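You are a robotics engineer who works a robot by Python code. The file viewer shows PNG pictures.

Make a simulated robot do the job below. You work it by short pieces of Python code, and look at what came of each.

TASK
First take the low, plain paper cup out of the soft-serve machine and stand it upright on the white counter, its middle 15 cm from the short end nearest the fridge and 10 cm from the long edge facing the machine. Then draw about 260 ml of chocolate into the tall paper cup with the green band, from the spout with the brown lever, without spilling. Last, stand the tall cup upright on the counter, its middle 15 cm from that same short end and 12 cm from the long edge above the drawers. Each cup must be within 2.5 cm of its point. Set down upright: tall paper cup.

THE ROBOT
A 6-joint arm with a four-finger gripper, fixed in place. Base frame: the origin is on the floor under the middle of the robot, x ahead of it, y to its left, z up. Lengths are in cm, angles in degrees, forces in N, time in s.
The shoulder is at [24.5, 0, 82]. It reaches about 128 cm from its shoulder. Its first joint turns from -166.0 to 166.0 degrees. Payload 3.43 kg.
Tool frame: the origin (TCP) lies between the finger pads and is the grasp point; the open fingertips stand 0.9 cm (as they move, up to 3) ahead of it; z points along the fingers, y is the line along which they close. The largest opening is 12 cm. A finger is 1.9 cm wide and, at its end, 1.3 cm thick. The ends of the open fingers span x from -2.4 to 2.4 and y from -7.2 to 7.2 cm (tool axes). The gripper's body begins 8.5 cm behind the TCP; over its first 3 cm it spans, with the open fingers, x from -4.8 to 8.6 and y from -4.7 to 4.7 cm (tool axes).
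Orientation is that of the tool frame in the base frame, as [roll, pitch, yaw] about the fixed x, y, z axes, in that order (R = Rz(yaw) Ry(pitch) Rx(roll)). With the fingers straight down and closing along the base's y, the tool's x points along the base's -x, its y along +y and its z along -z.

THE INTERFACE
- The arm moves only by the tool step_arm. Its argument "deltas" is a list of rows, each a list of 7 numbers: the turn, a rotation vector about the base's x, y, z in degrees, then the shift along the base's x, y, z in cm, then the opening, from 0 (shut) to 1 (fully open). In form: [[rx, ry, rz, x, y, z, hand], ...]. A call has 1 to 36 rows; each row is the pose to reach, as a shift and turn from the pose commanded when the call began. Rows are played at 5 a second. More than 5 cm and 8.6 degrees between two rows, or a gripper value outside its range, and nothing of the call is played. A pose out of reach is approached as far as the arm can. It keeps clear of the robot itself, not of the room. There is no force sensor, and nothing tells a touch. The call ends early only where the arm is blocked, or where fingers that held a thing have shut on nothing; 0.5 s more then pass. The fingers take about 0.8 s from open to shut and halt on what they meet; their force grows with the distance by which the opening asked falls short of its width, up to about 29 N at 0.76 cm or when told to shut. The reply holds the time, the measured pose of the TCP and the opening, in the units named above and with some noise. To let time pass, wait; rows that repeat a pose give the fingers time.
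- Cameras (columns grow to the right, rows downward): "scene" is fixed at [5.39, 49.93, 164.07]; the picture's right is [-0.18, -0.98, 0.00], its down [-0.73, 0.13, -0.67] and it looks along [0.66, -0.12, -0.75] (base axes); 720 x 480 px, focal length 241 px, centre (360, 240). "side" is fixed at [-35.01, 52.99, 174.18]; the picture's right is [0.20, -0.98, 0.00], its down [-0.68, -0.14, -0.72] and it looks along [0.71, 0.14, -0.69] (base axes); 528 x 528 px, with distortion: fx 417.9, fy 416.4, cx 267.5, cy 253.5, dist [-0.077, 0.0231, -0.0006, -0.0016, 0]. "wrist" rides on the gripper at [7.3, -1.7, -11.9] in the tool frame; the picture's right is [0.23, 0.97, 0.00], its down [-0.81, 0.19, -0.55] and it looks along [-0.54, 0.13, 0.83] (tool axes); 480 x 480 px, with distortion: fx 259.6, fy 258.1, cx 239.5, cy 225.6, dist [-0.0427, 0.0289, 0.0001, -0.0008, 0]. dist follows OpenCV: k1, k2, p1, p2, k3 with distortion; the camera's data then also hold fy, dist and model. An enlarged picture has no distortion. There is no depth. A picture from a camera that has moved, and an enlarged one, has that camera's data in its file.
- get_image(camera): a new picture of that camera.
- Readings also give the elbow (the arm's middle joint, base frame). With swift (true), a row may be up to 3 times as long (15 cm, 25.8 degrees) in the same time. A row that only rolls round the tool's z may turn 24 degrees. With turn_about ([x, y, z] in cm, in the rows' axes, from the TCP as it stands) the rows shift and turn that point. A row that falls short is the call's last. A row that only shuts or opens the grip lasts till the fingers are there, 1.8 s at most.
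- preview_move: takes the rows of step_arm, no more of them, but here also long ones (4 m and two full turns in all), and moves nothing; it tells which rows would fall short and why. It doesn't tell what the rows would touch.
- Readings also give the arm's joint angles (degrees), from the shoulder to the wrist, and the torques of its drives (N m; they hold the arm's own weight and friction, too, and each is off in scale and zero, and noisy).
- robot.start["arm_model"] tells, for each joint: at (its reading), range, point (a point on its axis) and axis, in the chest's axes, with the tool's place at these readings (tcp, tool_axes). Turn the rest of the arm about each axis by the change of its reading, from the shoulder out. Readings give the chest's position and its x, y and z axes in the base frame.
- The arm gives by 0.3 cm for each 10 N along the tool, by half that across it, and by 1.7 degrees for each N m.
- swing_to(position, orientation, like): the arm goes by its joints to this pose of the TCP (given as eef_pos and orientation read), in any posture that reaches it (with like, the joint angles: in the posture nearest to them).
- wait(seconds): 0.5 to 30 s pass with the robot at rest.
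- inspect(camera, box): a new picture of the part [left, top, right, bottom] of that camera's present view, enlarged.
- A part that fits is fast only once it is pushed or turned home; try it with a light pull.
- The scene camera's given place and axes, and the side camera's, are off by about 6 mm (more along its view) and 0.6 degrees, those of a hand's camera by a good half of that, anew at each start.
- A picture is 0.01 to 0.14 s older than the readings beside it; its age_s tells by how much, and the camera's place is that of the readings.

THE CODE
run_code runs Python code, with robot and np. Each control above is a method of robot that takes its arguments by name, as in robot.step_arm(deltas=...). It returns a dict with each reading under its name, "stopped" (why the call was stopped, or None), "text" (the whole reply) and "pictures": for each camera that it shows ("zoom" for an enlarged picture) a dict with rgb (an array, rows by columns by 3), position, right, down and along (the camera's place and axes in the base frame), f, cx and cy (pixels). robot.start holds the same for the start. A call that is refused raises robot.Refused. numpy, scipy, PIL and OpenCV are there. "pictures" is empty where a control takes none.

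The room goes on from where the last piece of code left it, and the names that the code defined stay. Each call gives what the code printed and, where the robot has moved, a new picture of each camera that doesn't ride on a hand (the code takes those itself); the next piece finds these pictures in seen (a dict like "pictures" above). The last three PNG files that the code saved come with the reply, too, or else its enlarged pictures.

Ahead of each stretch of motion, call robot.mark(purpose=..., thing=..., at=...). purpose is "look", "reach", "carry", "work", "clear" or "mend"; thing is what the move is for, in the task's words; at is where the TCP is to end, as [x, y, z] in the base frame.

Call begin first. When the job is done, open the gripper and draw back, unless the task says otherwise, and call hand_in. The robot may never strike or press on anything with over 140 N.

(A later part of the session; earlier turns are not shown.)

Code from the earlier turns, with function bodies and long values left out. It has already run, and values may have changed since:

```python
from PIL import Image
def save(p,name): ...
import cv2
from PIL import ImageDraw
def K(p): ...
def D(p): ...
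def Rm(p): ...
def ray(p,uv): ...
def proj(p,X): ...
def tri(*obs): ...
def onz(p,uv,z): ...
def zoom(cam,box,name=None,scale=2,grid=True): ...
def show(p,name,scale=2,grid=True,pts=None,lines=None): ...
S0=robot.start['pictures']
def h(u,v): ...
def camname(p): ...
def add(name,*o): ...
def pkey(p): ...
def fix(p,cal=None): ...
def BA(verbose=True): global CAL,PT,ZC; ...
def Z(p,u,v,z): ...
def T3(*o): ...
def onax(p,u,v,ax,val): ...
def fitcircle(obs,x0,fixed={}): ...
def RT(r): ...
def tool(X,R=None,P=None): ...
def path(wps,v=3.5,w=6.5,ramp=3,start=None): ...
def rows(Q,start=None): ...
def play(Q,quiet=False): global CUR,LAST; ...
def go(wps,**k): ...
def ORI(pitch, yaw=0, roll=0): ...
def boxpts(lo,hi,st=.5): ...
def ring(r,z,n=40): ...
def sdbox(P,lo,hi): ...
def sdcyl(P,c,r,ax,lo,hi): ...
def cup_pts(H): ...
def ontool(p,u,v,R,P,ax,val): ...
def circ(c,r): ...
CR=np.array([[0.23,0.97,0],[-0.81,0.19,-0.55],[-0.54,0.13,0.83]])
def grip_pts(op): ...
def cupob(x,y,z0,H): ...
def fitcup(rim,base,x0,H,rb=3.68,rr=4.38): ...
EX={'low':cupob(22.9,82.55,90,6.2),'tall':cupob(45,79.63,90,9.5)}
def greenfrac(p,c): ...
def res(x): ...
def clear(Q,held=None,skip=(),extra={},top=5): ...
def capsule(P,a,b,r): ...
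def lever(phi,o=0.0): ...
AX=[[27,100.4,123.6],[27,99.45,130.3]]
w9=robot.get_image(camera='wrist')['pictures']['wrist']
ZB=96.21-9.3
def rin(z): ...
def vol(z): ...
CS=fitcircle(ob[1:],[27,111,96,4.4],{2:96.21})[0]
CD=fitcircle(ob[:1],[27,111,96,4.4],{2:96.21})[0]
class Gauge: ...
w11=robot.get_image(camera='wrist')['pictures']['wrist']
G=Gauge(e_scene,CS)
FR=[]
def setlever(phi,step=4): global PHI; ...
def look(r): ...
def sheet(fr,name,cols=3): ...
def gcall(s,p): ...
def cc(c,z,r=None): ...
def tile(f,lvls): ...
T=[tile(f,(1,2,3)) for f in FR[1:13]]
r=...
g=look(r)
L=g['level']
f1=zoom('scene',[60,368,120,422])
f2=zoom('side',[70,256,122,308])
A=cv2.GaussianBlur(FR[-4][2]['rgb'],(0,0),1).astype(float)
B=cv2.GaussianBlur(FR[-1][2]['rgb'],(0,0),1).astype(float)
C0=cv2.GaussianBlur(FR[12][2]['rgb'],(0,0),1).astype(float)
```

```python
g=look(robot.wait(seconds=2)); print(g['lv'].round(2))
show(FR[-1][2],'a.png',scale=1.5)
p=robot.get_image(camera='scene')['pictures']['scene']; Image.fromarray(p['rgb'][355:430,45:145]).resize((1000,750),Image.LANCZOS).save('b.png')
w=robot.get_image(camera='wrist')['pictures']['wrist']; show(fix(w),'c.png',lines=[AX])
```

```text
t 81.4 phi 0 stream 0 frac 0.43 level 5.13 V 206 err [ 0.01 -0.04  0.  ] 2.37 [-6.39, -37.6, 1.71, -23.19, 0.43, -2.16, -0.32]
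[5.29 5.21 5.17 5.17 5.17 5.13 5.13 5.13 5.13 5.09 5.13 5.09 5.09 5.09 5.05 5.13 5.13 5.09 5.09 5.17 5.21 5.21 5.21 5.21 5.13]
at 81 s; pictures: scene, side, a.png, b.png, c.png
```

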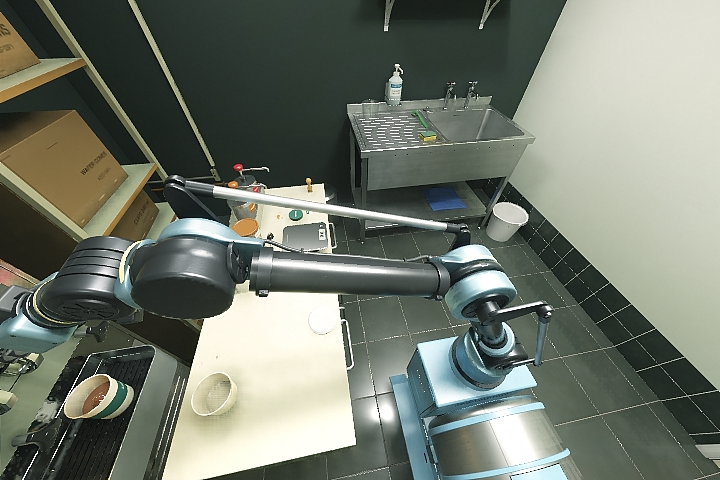

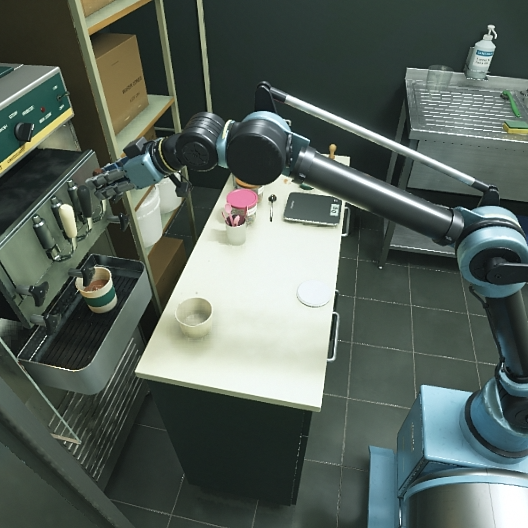

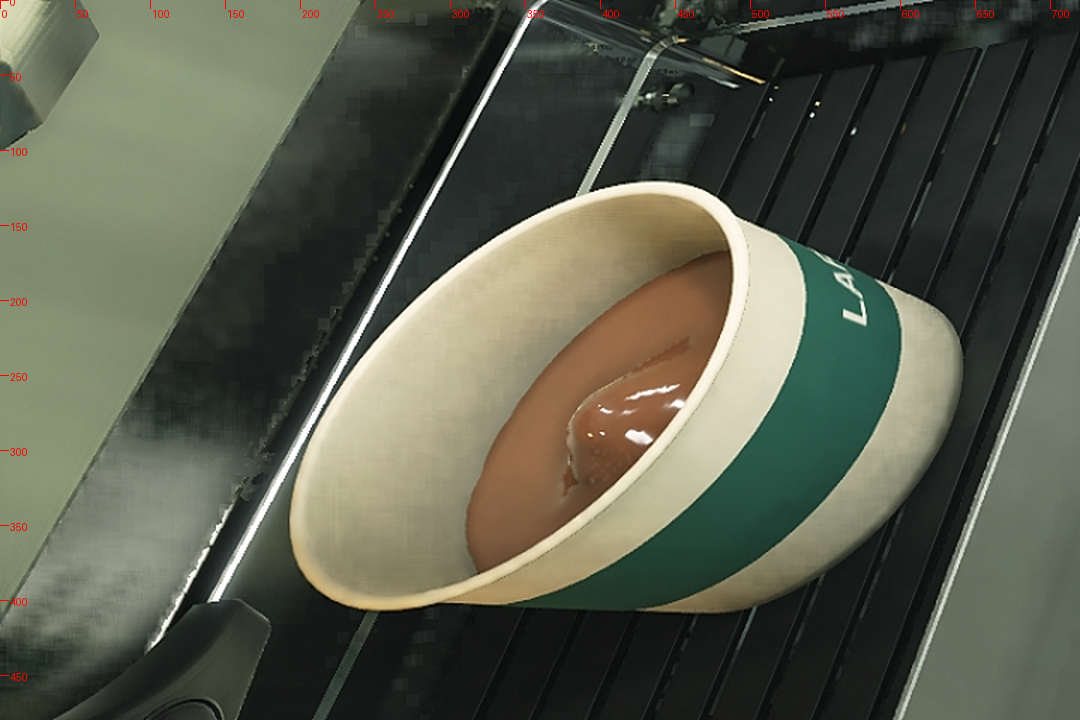

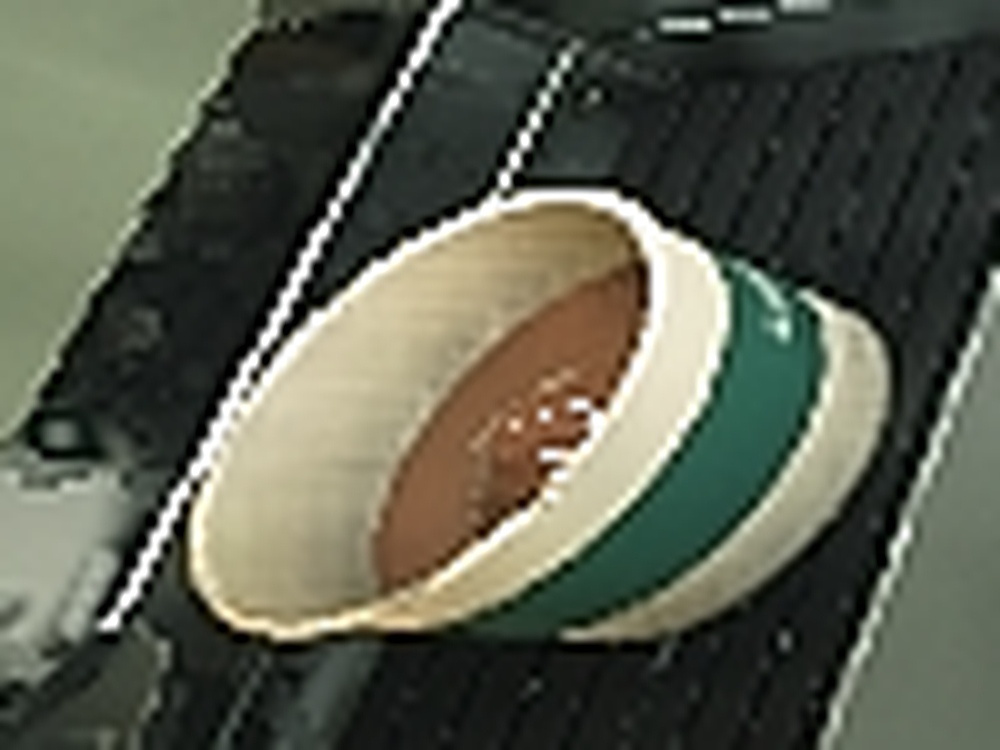

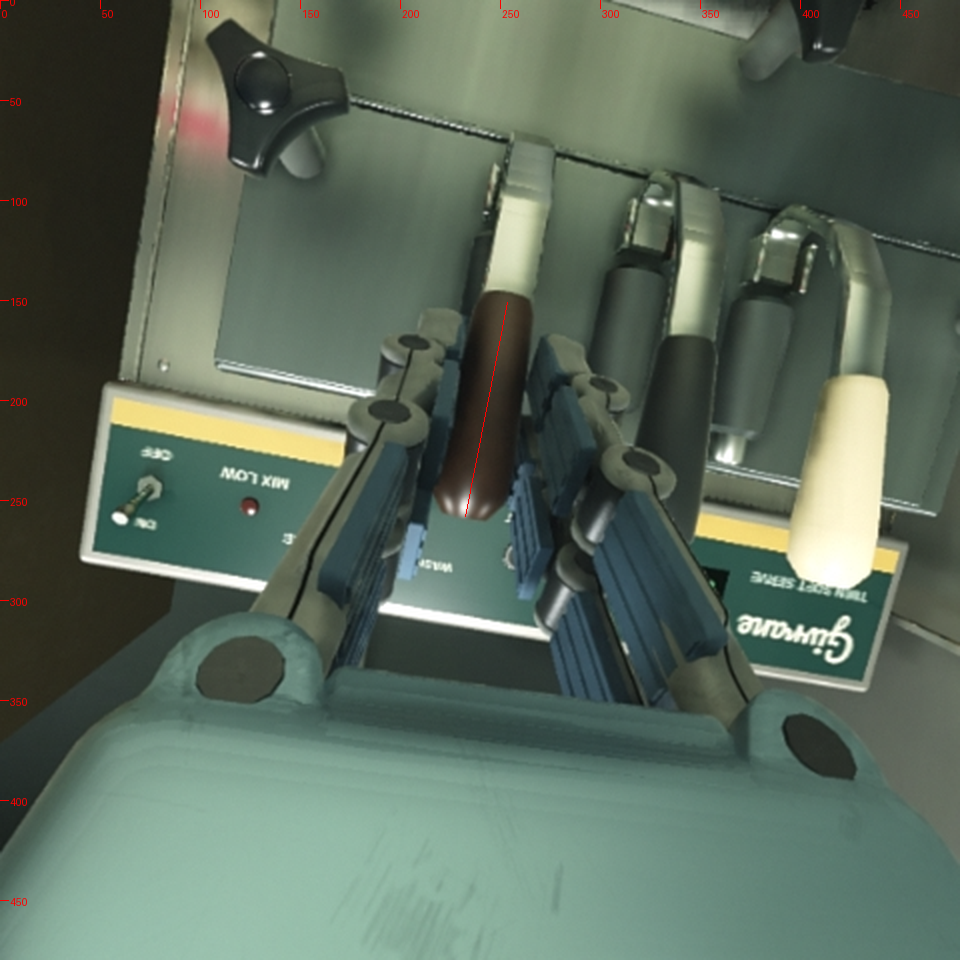

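```python
d1=zoom('wrist',[320,245,420,345],'a.png')
d2=zoom('side',[0,110,60,190],'b.png')
X,e=T3((w9,272,488),(w11,247,507),(S0['side'],86,218)); print('mix low',X,e)
print([onax(w,u,v,1,X[1]) for u,v in [(728,572),(725,610)]],onax(w9,510,533,1,X[1]))
```

```text
mix low [ 39.15 117.69 136.22] [0.08, 0.04, 0.11]
[array([  6.46, 117.69, 134.78]), array([  5.96, 117.69, 137.53])] [ 21.21 117.69 136.21]
at 81 s; pictures: a.png, b.png
```

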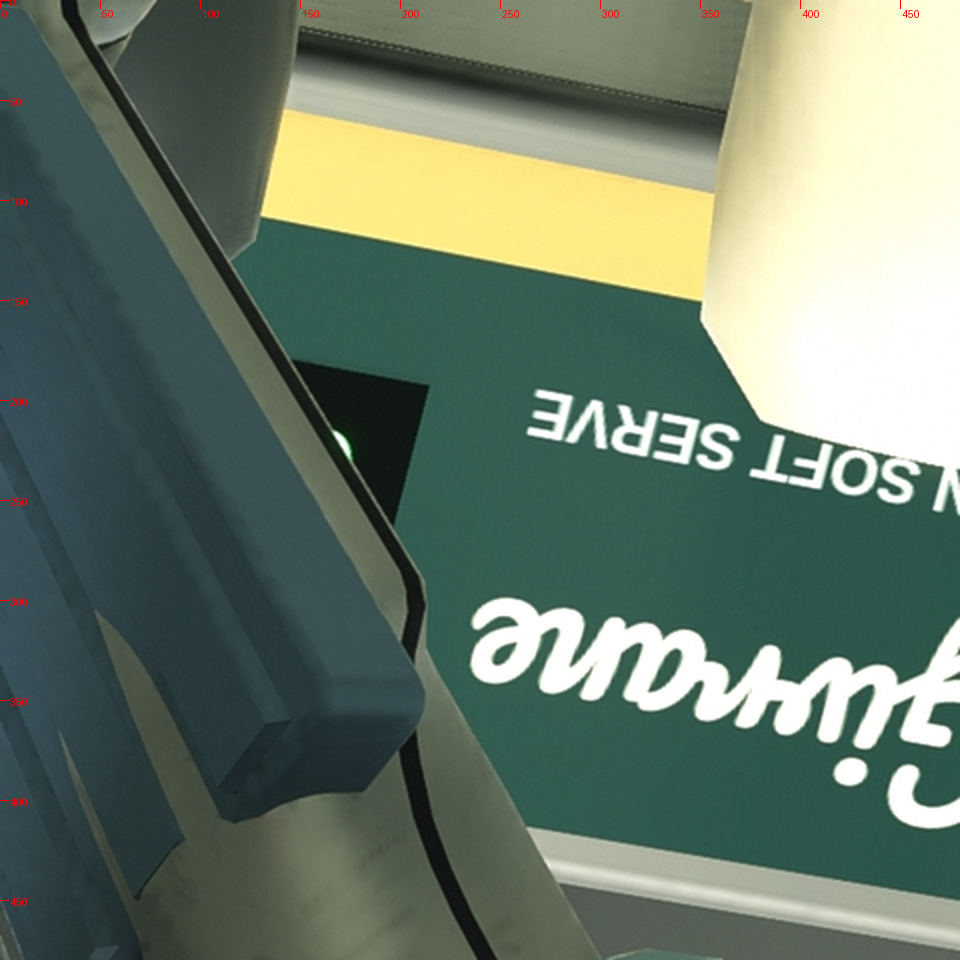

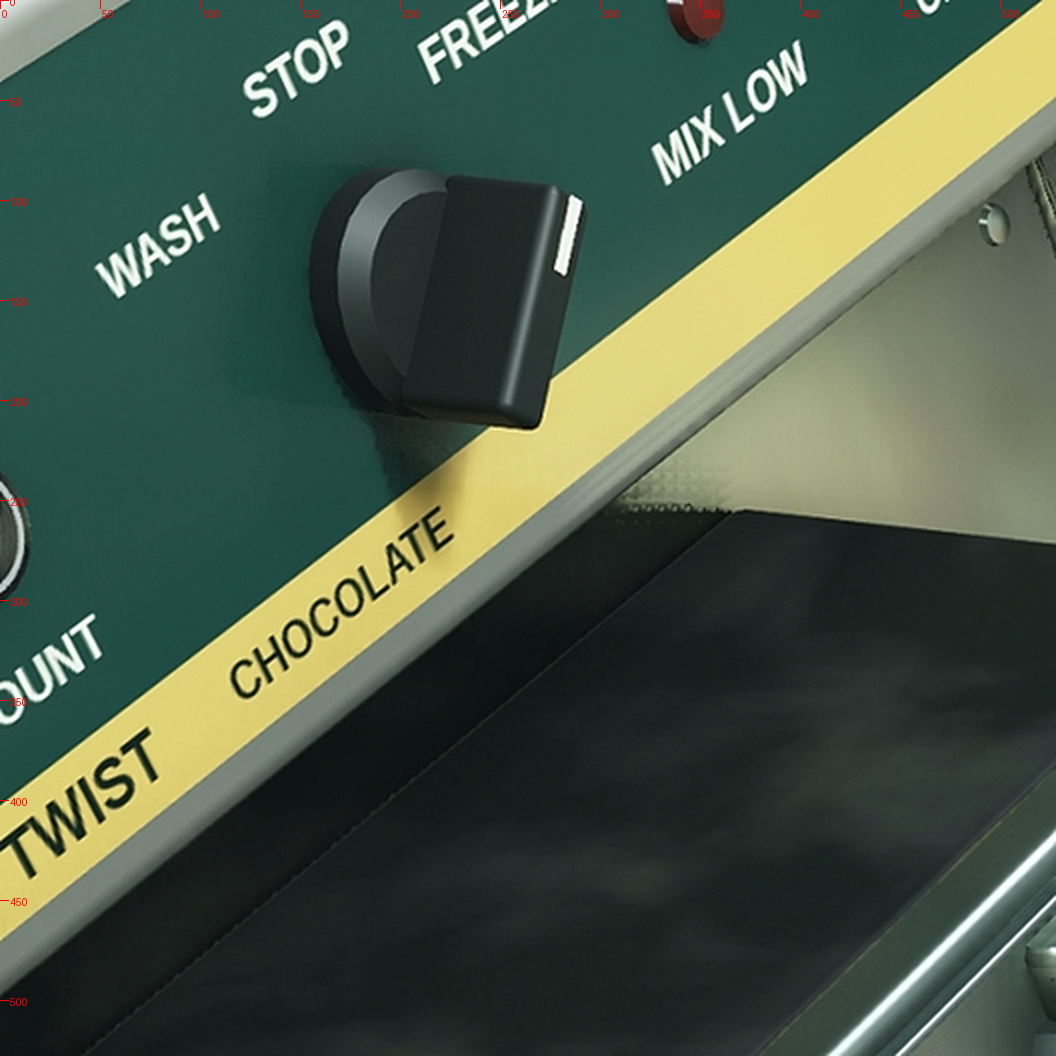

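```python
def campose(q):
    R=ORI(*q[3:6]); p=dict(S0['wrist']); p['position']=np.array(q[:3])+R@[7.3,-1.7,-11.9]; p['right'],p['down'],p['along']=(CR@R.T); return p
VW=np.array([26.8,91,126.8,30,1.5,0,11.8])
print(proj(campose(VW),[[6,117.7,134.7],[6,117.7,138],[18,117.7,134.7],[18,117.7,138]])*2)
st=lever(0,3.9); Qv=path([[27.2,94.3,127.8,28,-2,0,3.9],VW],start=st,v=1.6,ramp=2)
m=clear(Qv,top=3); assert m>.4
robot.mark(purpose='clear',thing='brown lever',at=list(VW[:3]))
play(np.r_[[st],Qv])
w=robot.get_image(camera='wrist')['pictures']['wrist']; show(fix(w),'a.png',lines=[AX])
uv=proj(fix(w),[[12,117.7,136.3]])[0]
d1=zoom('wrist',[int(uv[0]-55),int(uv[1]-55),int(uv[0]+55),int(uv[1]+55)]); Image.fromarray(d1['rgb'][::-1,::-1]).resize((960,960),Image.LANCZOS).save('b.png')
g=look(LAST); show(FR[-1][2],'c.png',scale=1.2)
```

```text
[[651.92649419 559.38623662]
 [643.42990908 596.26040864]
 [517.81897535 537.13903523]
 [509.55790976 575.91253908]]
   ('fingers', 'lv1') 0.56 [ 27.2  97.7 127.9  28.   -2.    0.    3.9]
   ('fingers', 'lv2') 0.65 [ 27.2  97.7 127.9  28.   -2.    0.    3.9]
   ('fingers', 'bar2') 4.41 [ 27.2  97.7 127.9  28.   -2.    0.    3.9]
t 83.8 n 9 stopped None pos [ 26.6   91.08 126.87] err [-0.2   0.08  0.07] rot err [0.4 0.2 0.1] open 11.77
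  joints [-89.3, 20.0, 0.0, 76.3, 3.4, 29.8, -4.5] torques [-0.96, -31.74, 1.77, -22.63, 0.03, -1.66, -0.27]
t 83.8 phi 0 stream 0 frac 0.41 level 5.15 V 207 err [-0.2   0.08  0.07] 11.77 [-0.96, -31.74, 1.77, -22.63, 0.03, -1.66, -0.27]
at 84 s; pictures: scene, side, a.png, b.png, c.png
```

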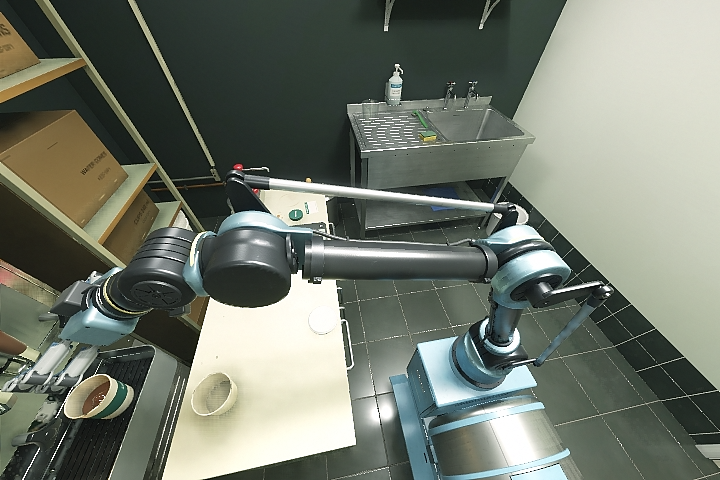

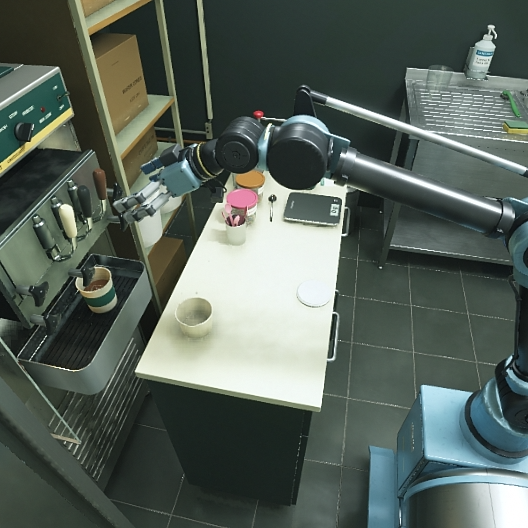

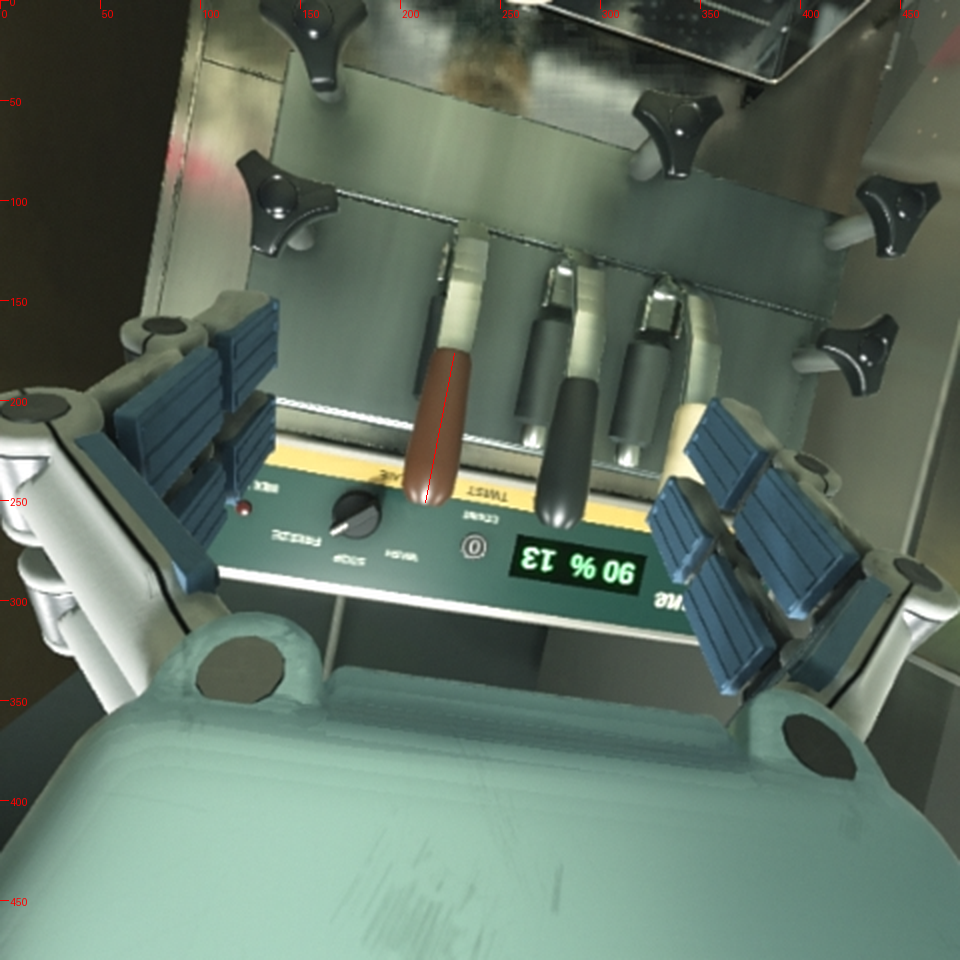

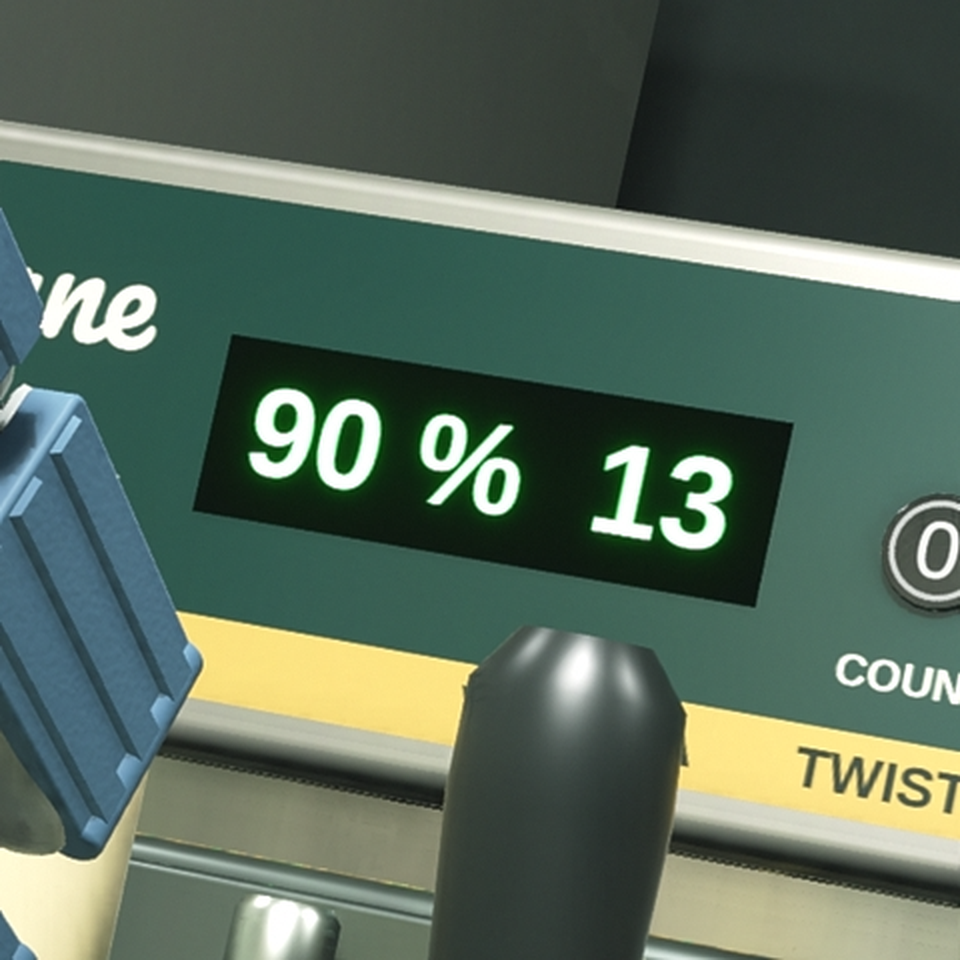

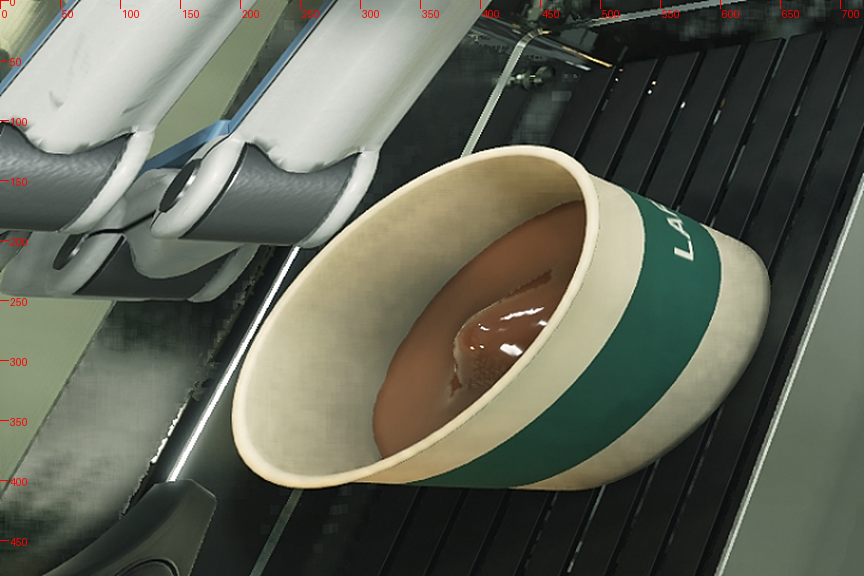

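```python
GF=np.array([27.72,110.6,92.75,33,-1,0,11.8])
Qd=path([[27.3,92.3,116,32,0,0,11.8],[27.6,96,106,33,-1,0,11.8],[27.72,103.8,98.4,33,-1,0,11.8]],v=3.0)
Qe=path([GF],start=Qd[-1],v=1.8,ramp=2)
m=clear(np.r_[Qd,Qe],extra={'low':EX['low'],'tall':cupob(27.26,111.15,86.9,9.5)},top=4); assert m>1
robot.mark(purpose='reach',thing='tall paper cup',at=list(GF[:3]))
play(Qd)
w=robot.get_image(camera='wrist')['pictures']['wrist']; show(fix(w),'a.png',lines=[circ([27.26,111.15,96.21],4.38)])
```

```text
('fingers', 'tall') 1.28 [ 27.7 108.8  94.3  33.   -1.    0.   11.8]
   ('body', 'trayF') 1.87 [ 27.7 110.6  92.8  33.   -1.    0.   11.8]
   ('cam', 'counter') 1.98 [ 27.7 110.4  92.9  33.   -1.    0.   11.8]
   ('fingers', 'trayF') 2.01 [ 27.7 110.6  92.8  33.   -1.    0.   11.8]
t 87.0 n 14 stopped None pos [ 27.45 103.64  98.36] err [-0.27 -0.16 -0.04] rot err [0.3 0.2 0.4] open 11.77
  joints [-89.0, 37.2, 0.0, 102.7, 0.0, 32.7, -0.6] torques [-0.86, -41.75, 1.74, -22.44, -0.08, -1.76, -0.3]
at 87 s; pictures: scene, side, a.png
```

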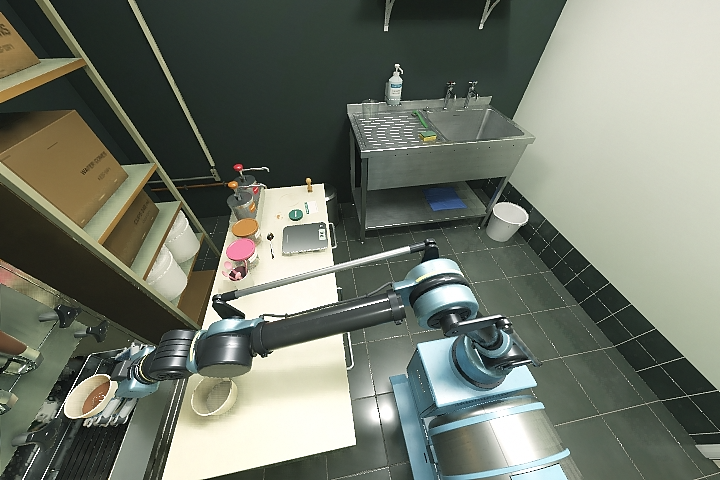

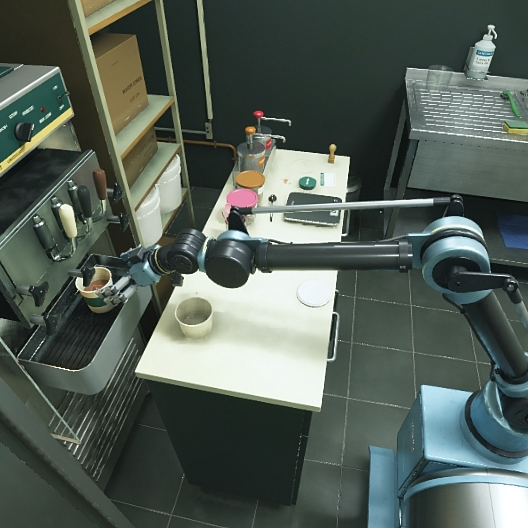

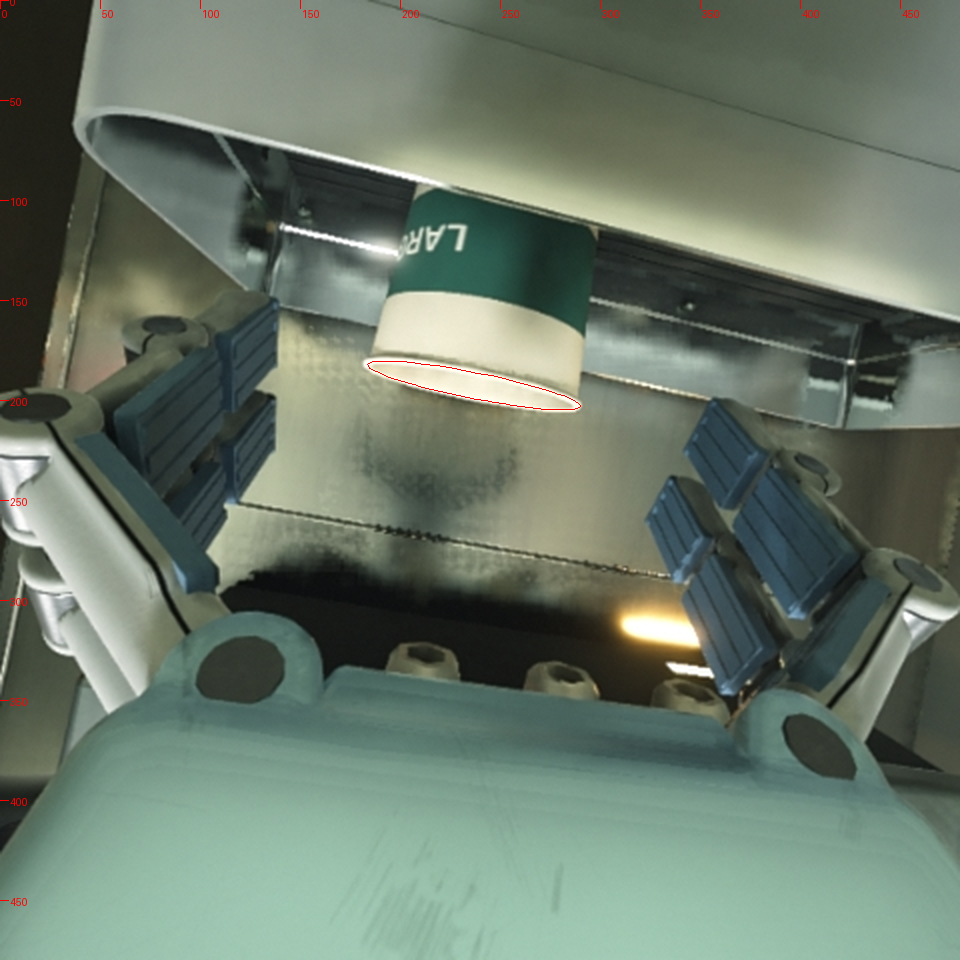

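```python
robot.mark(purpose='reach',thing='tall paper cup',at=list(GF[:3]))
r12=play(np.r_[Qe,[[*GF[:6],o] for o in (9.4,7.68)]])
w12=robot.get_image(camera='wrist')['pictures']['wrist']; show(fix(w12),'a.png',lines=[circ([27.26,111.15,96.21],4.38)])
f1=zoom('scene',[60,368,120,422]); show(fix(f1),'b.png',lines=[cc(CS,5.13),cc(CS,9.3,4.4)])
```

```text
t 89.7 n 9 stopped None pos [ 27.58 110.6   92.77] err [-0.14  0.    0.02] rot err [0.2 0.3 0.3] open 7.77
  joints [-89.0, 47.7, 0.0, 102.1, 0.2, 32.7, -0.8] torques [-0.66, -45.21, 1.93, -22.08, -0.11, -1.39, -0.27]
at 90 s; pictures: scene, side, a.png, b.png
```

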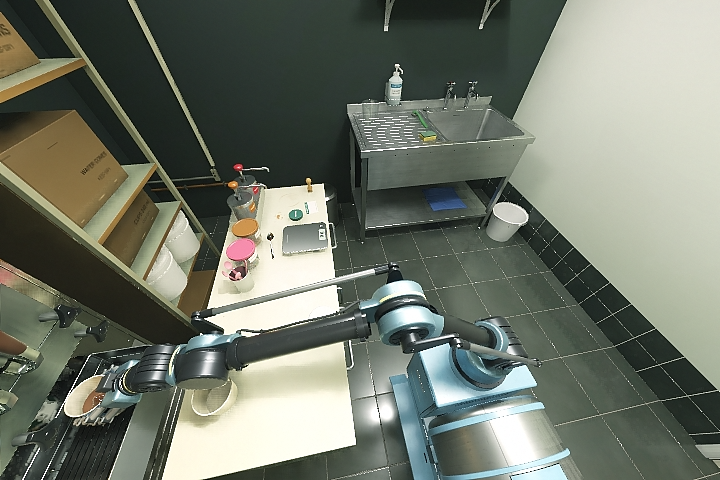

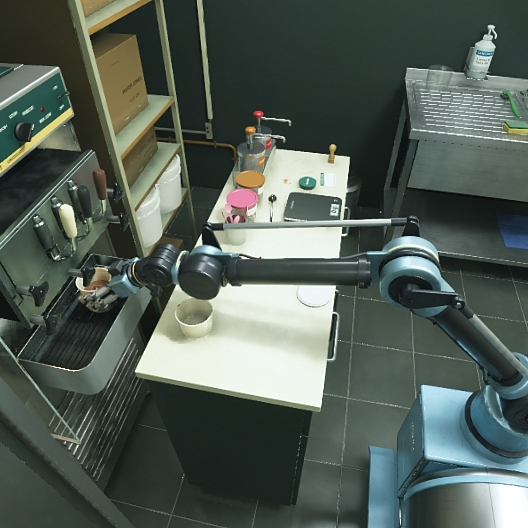

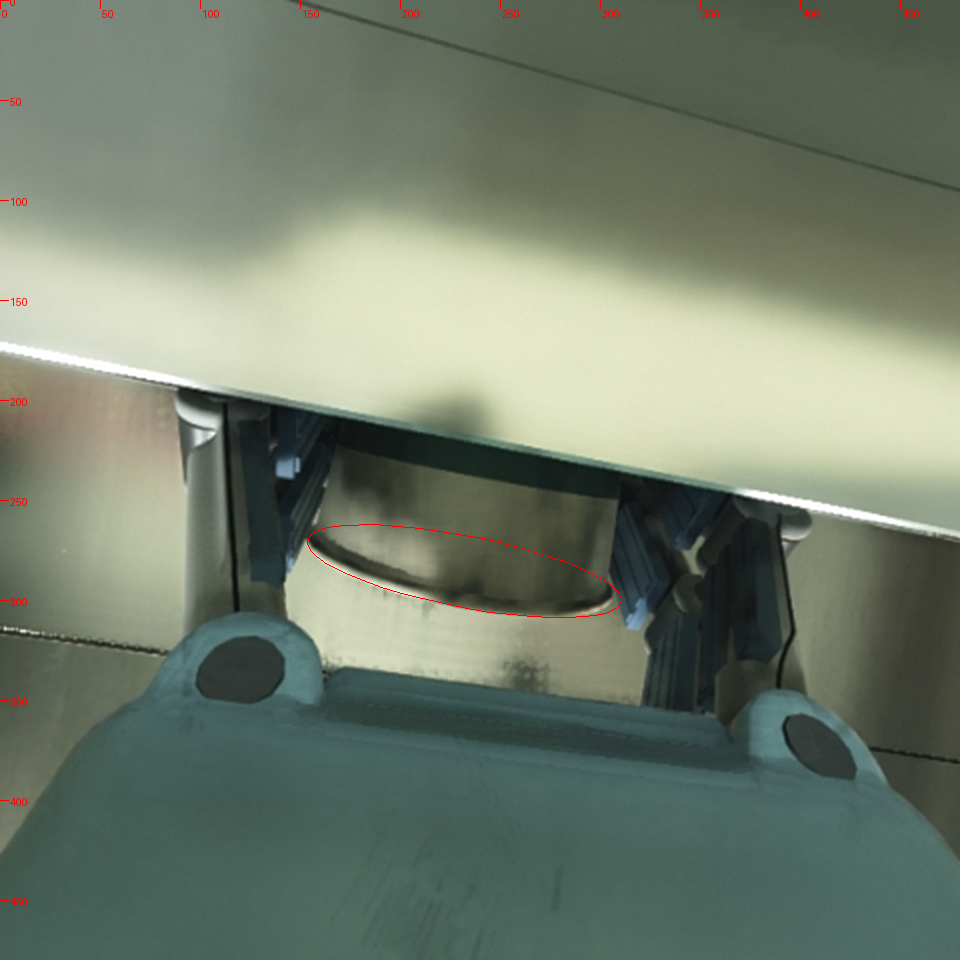

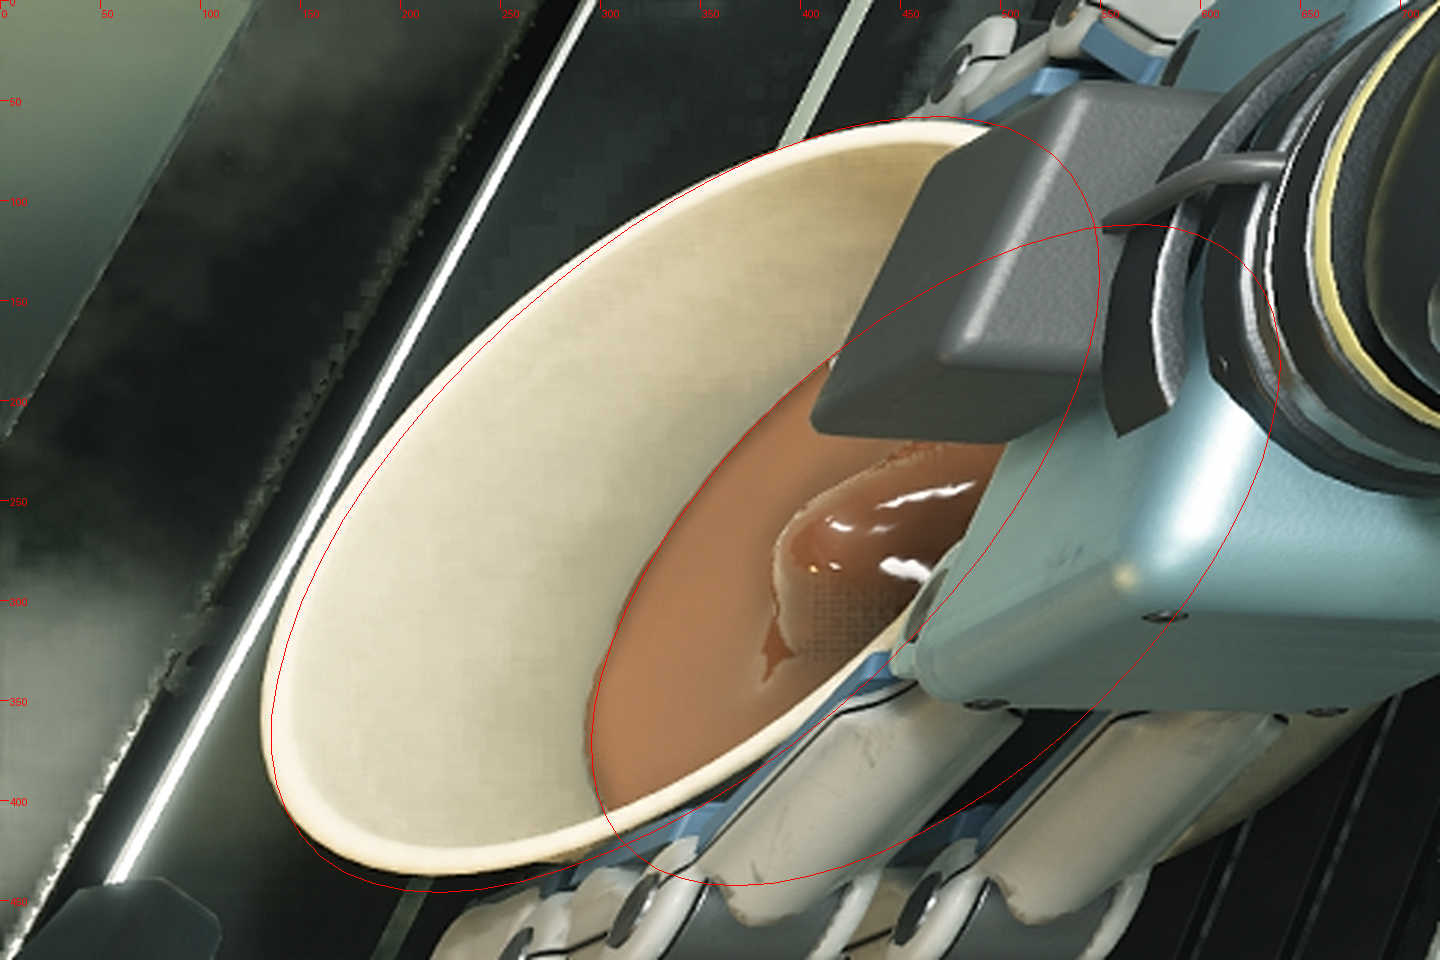

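```python
o=7.68
robot.mark(purpose='carry',thing='tall paper cup',at=[23.2,61.4,95.9])
r13=go([[27.72,110.0,94.3,33,-1,0,o]],v=.6,ramp=2)
w13=robot.get_image(camera='wrist')['pictures']['wrist']
dP=np.array(r13['eef_pos'])-r12['eef_pos']
show(fix(w13),'a.png',lines=[circ([27.26,111.15,96.21]+dP,4.38)])
f1=zoom('scene',[58,368,118,422]); show(fix(f1),'b.png',lines=[cc(CS,5.13)+dP,cc(CS,9.3,4.4)+dP])
f2=zoom('side',[65,250,135,320]); show(fix(f2),'c.png',lines=[cc(CD,5.13)+dP,cc(CD,9.3,4.4)+dP,cc(CD,0,3.68)+dP])
```

```text
t 90.9 n 5 stopped None pos [ 27.59 109.97  94.45] err [-0.13 -0.03  0.15] rot err [0.1 0.3 0.3] open 7.7
  joints [-89.0, 46.5, 0.0, 101.0, 0.2, 32.7, -0.7] torques [-1.2, -46.53, 1.67, -23.53, 0.0, -2.06, -0.31]
at 91 s; pictures: scene, side, a.png, b.png, c.png
```

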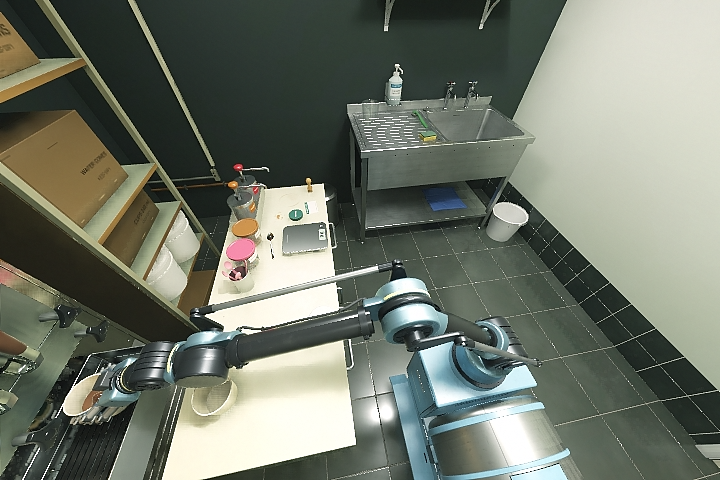

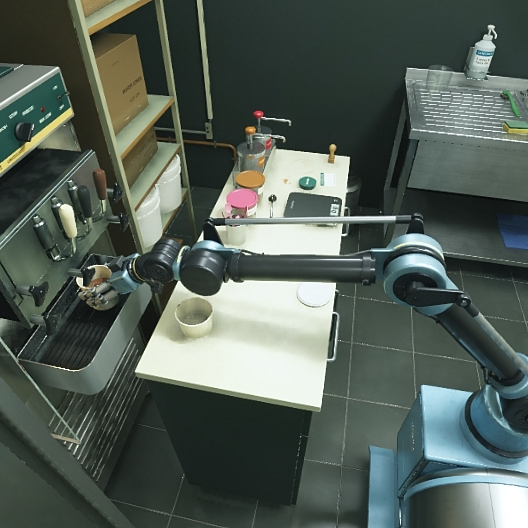

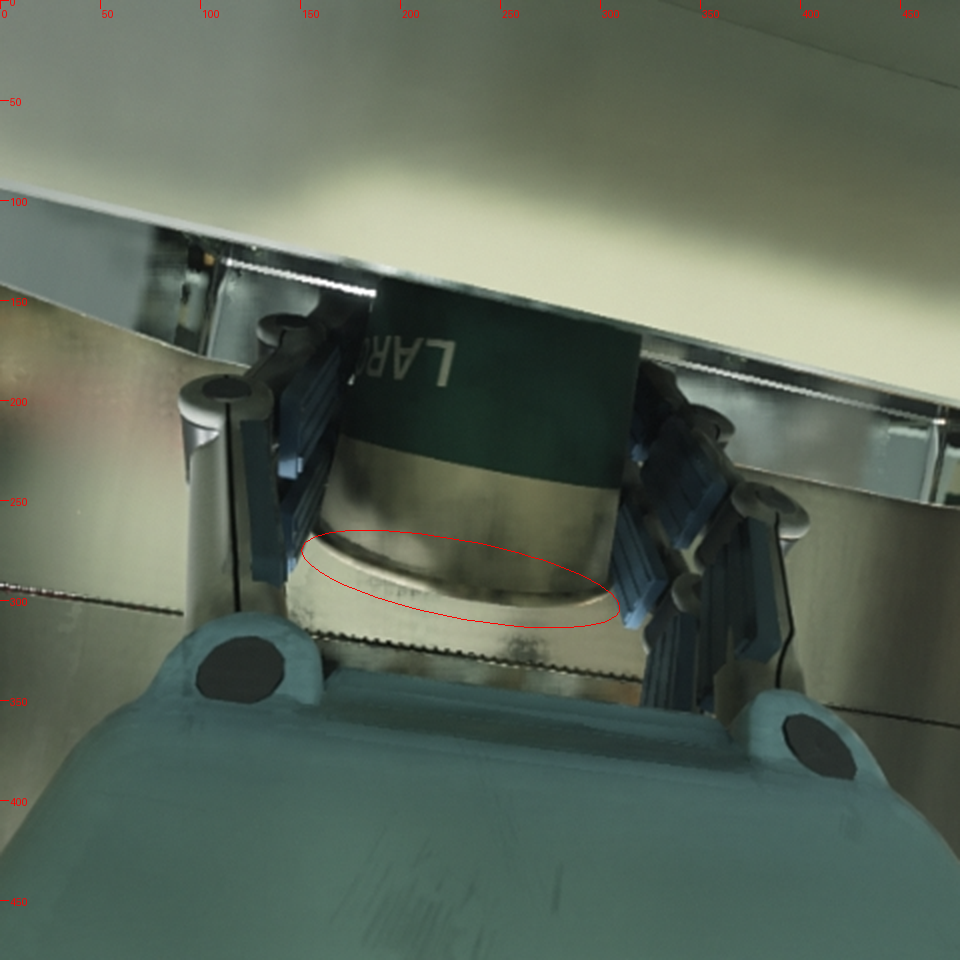

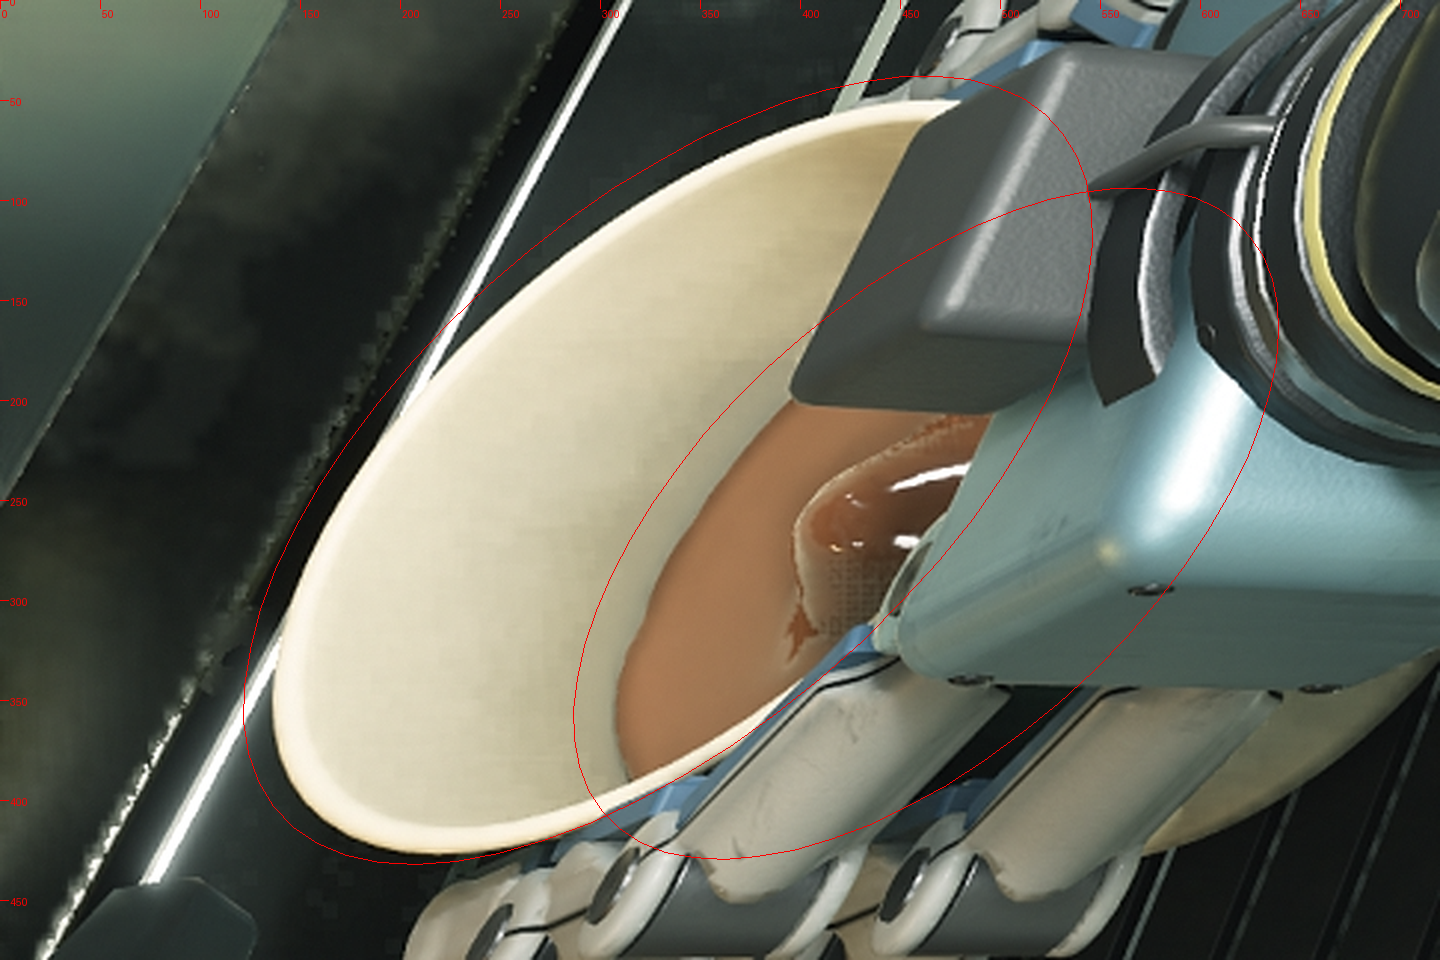

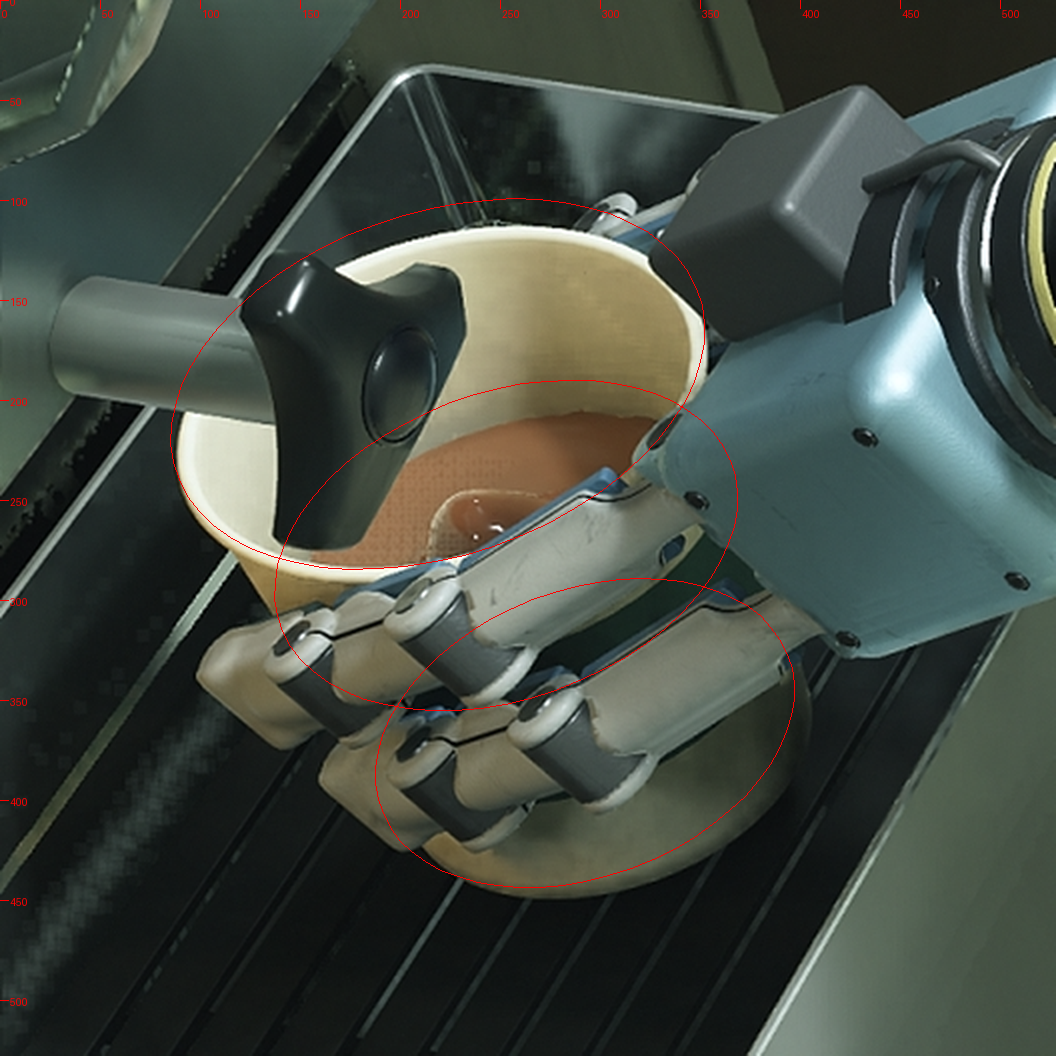

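```python
BW=[140,140,330,330]
a1=zoom('wrist',BW); r=robot.wait(seconds=1.5); a2=zoom('wrist',BW,'a.png')
print(r['opening'],r['joint torques'])
def shift(p,q,box):
    x0,y0,x1,y1=box; A=cv2.cvtColor(p['rgb'],cv2.COLOR_RGB2GRAY).astype(np.float32); B=cv2.cvtColor(q['rgb'],cv2.COLOR_RGB2GRAY).astype(np.float32)
    m=cv2.matchTemplate(B,A[y0:y1,x0:x1],cv2.TM_CCOEFF_NORMED); _,s,_,l=cv2.minMaxLoc(m); return l[0]-x0,l[1]-y0,round(s,2)
print(shift(a1,a2,(130,70,235,145)),'px; px per cm',a1['f']/11)
```

```text
7.7 [-1.1, -46.52, 1.75, -23.68, 0.03, -2.13, -0.33]
(3, -14, 0.97) px; px per cm 58.7
at 93 s; pictures: scene, side, a.png
```

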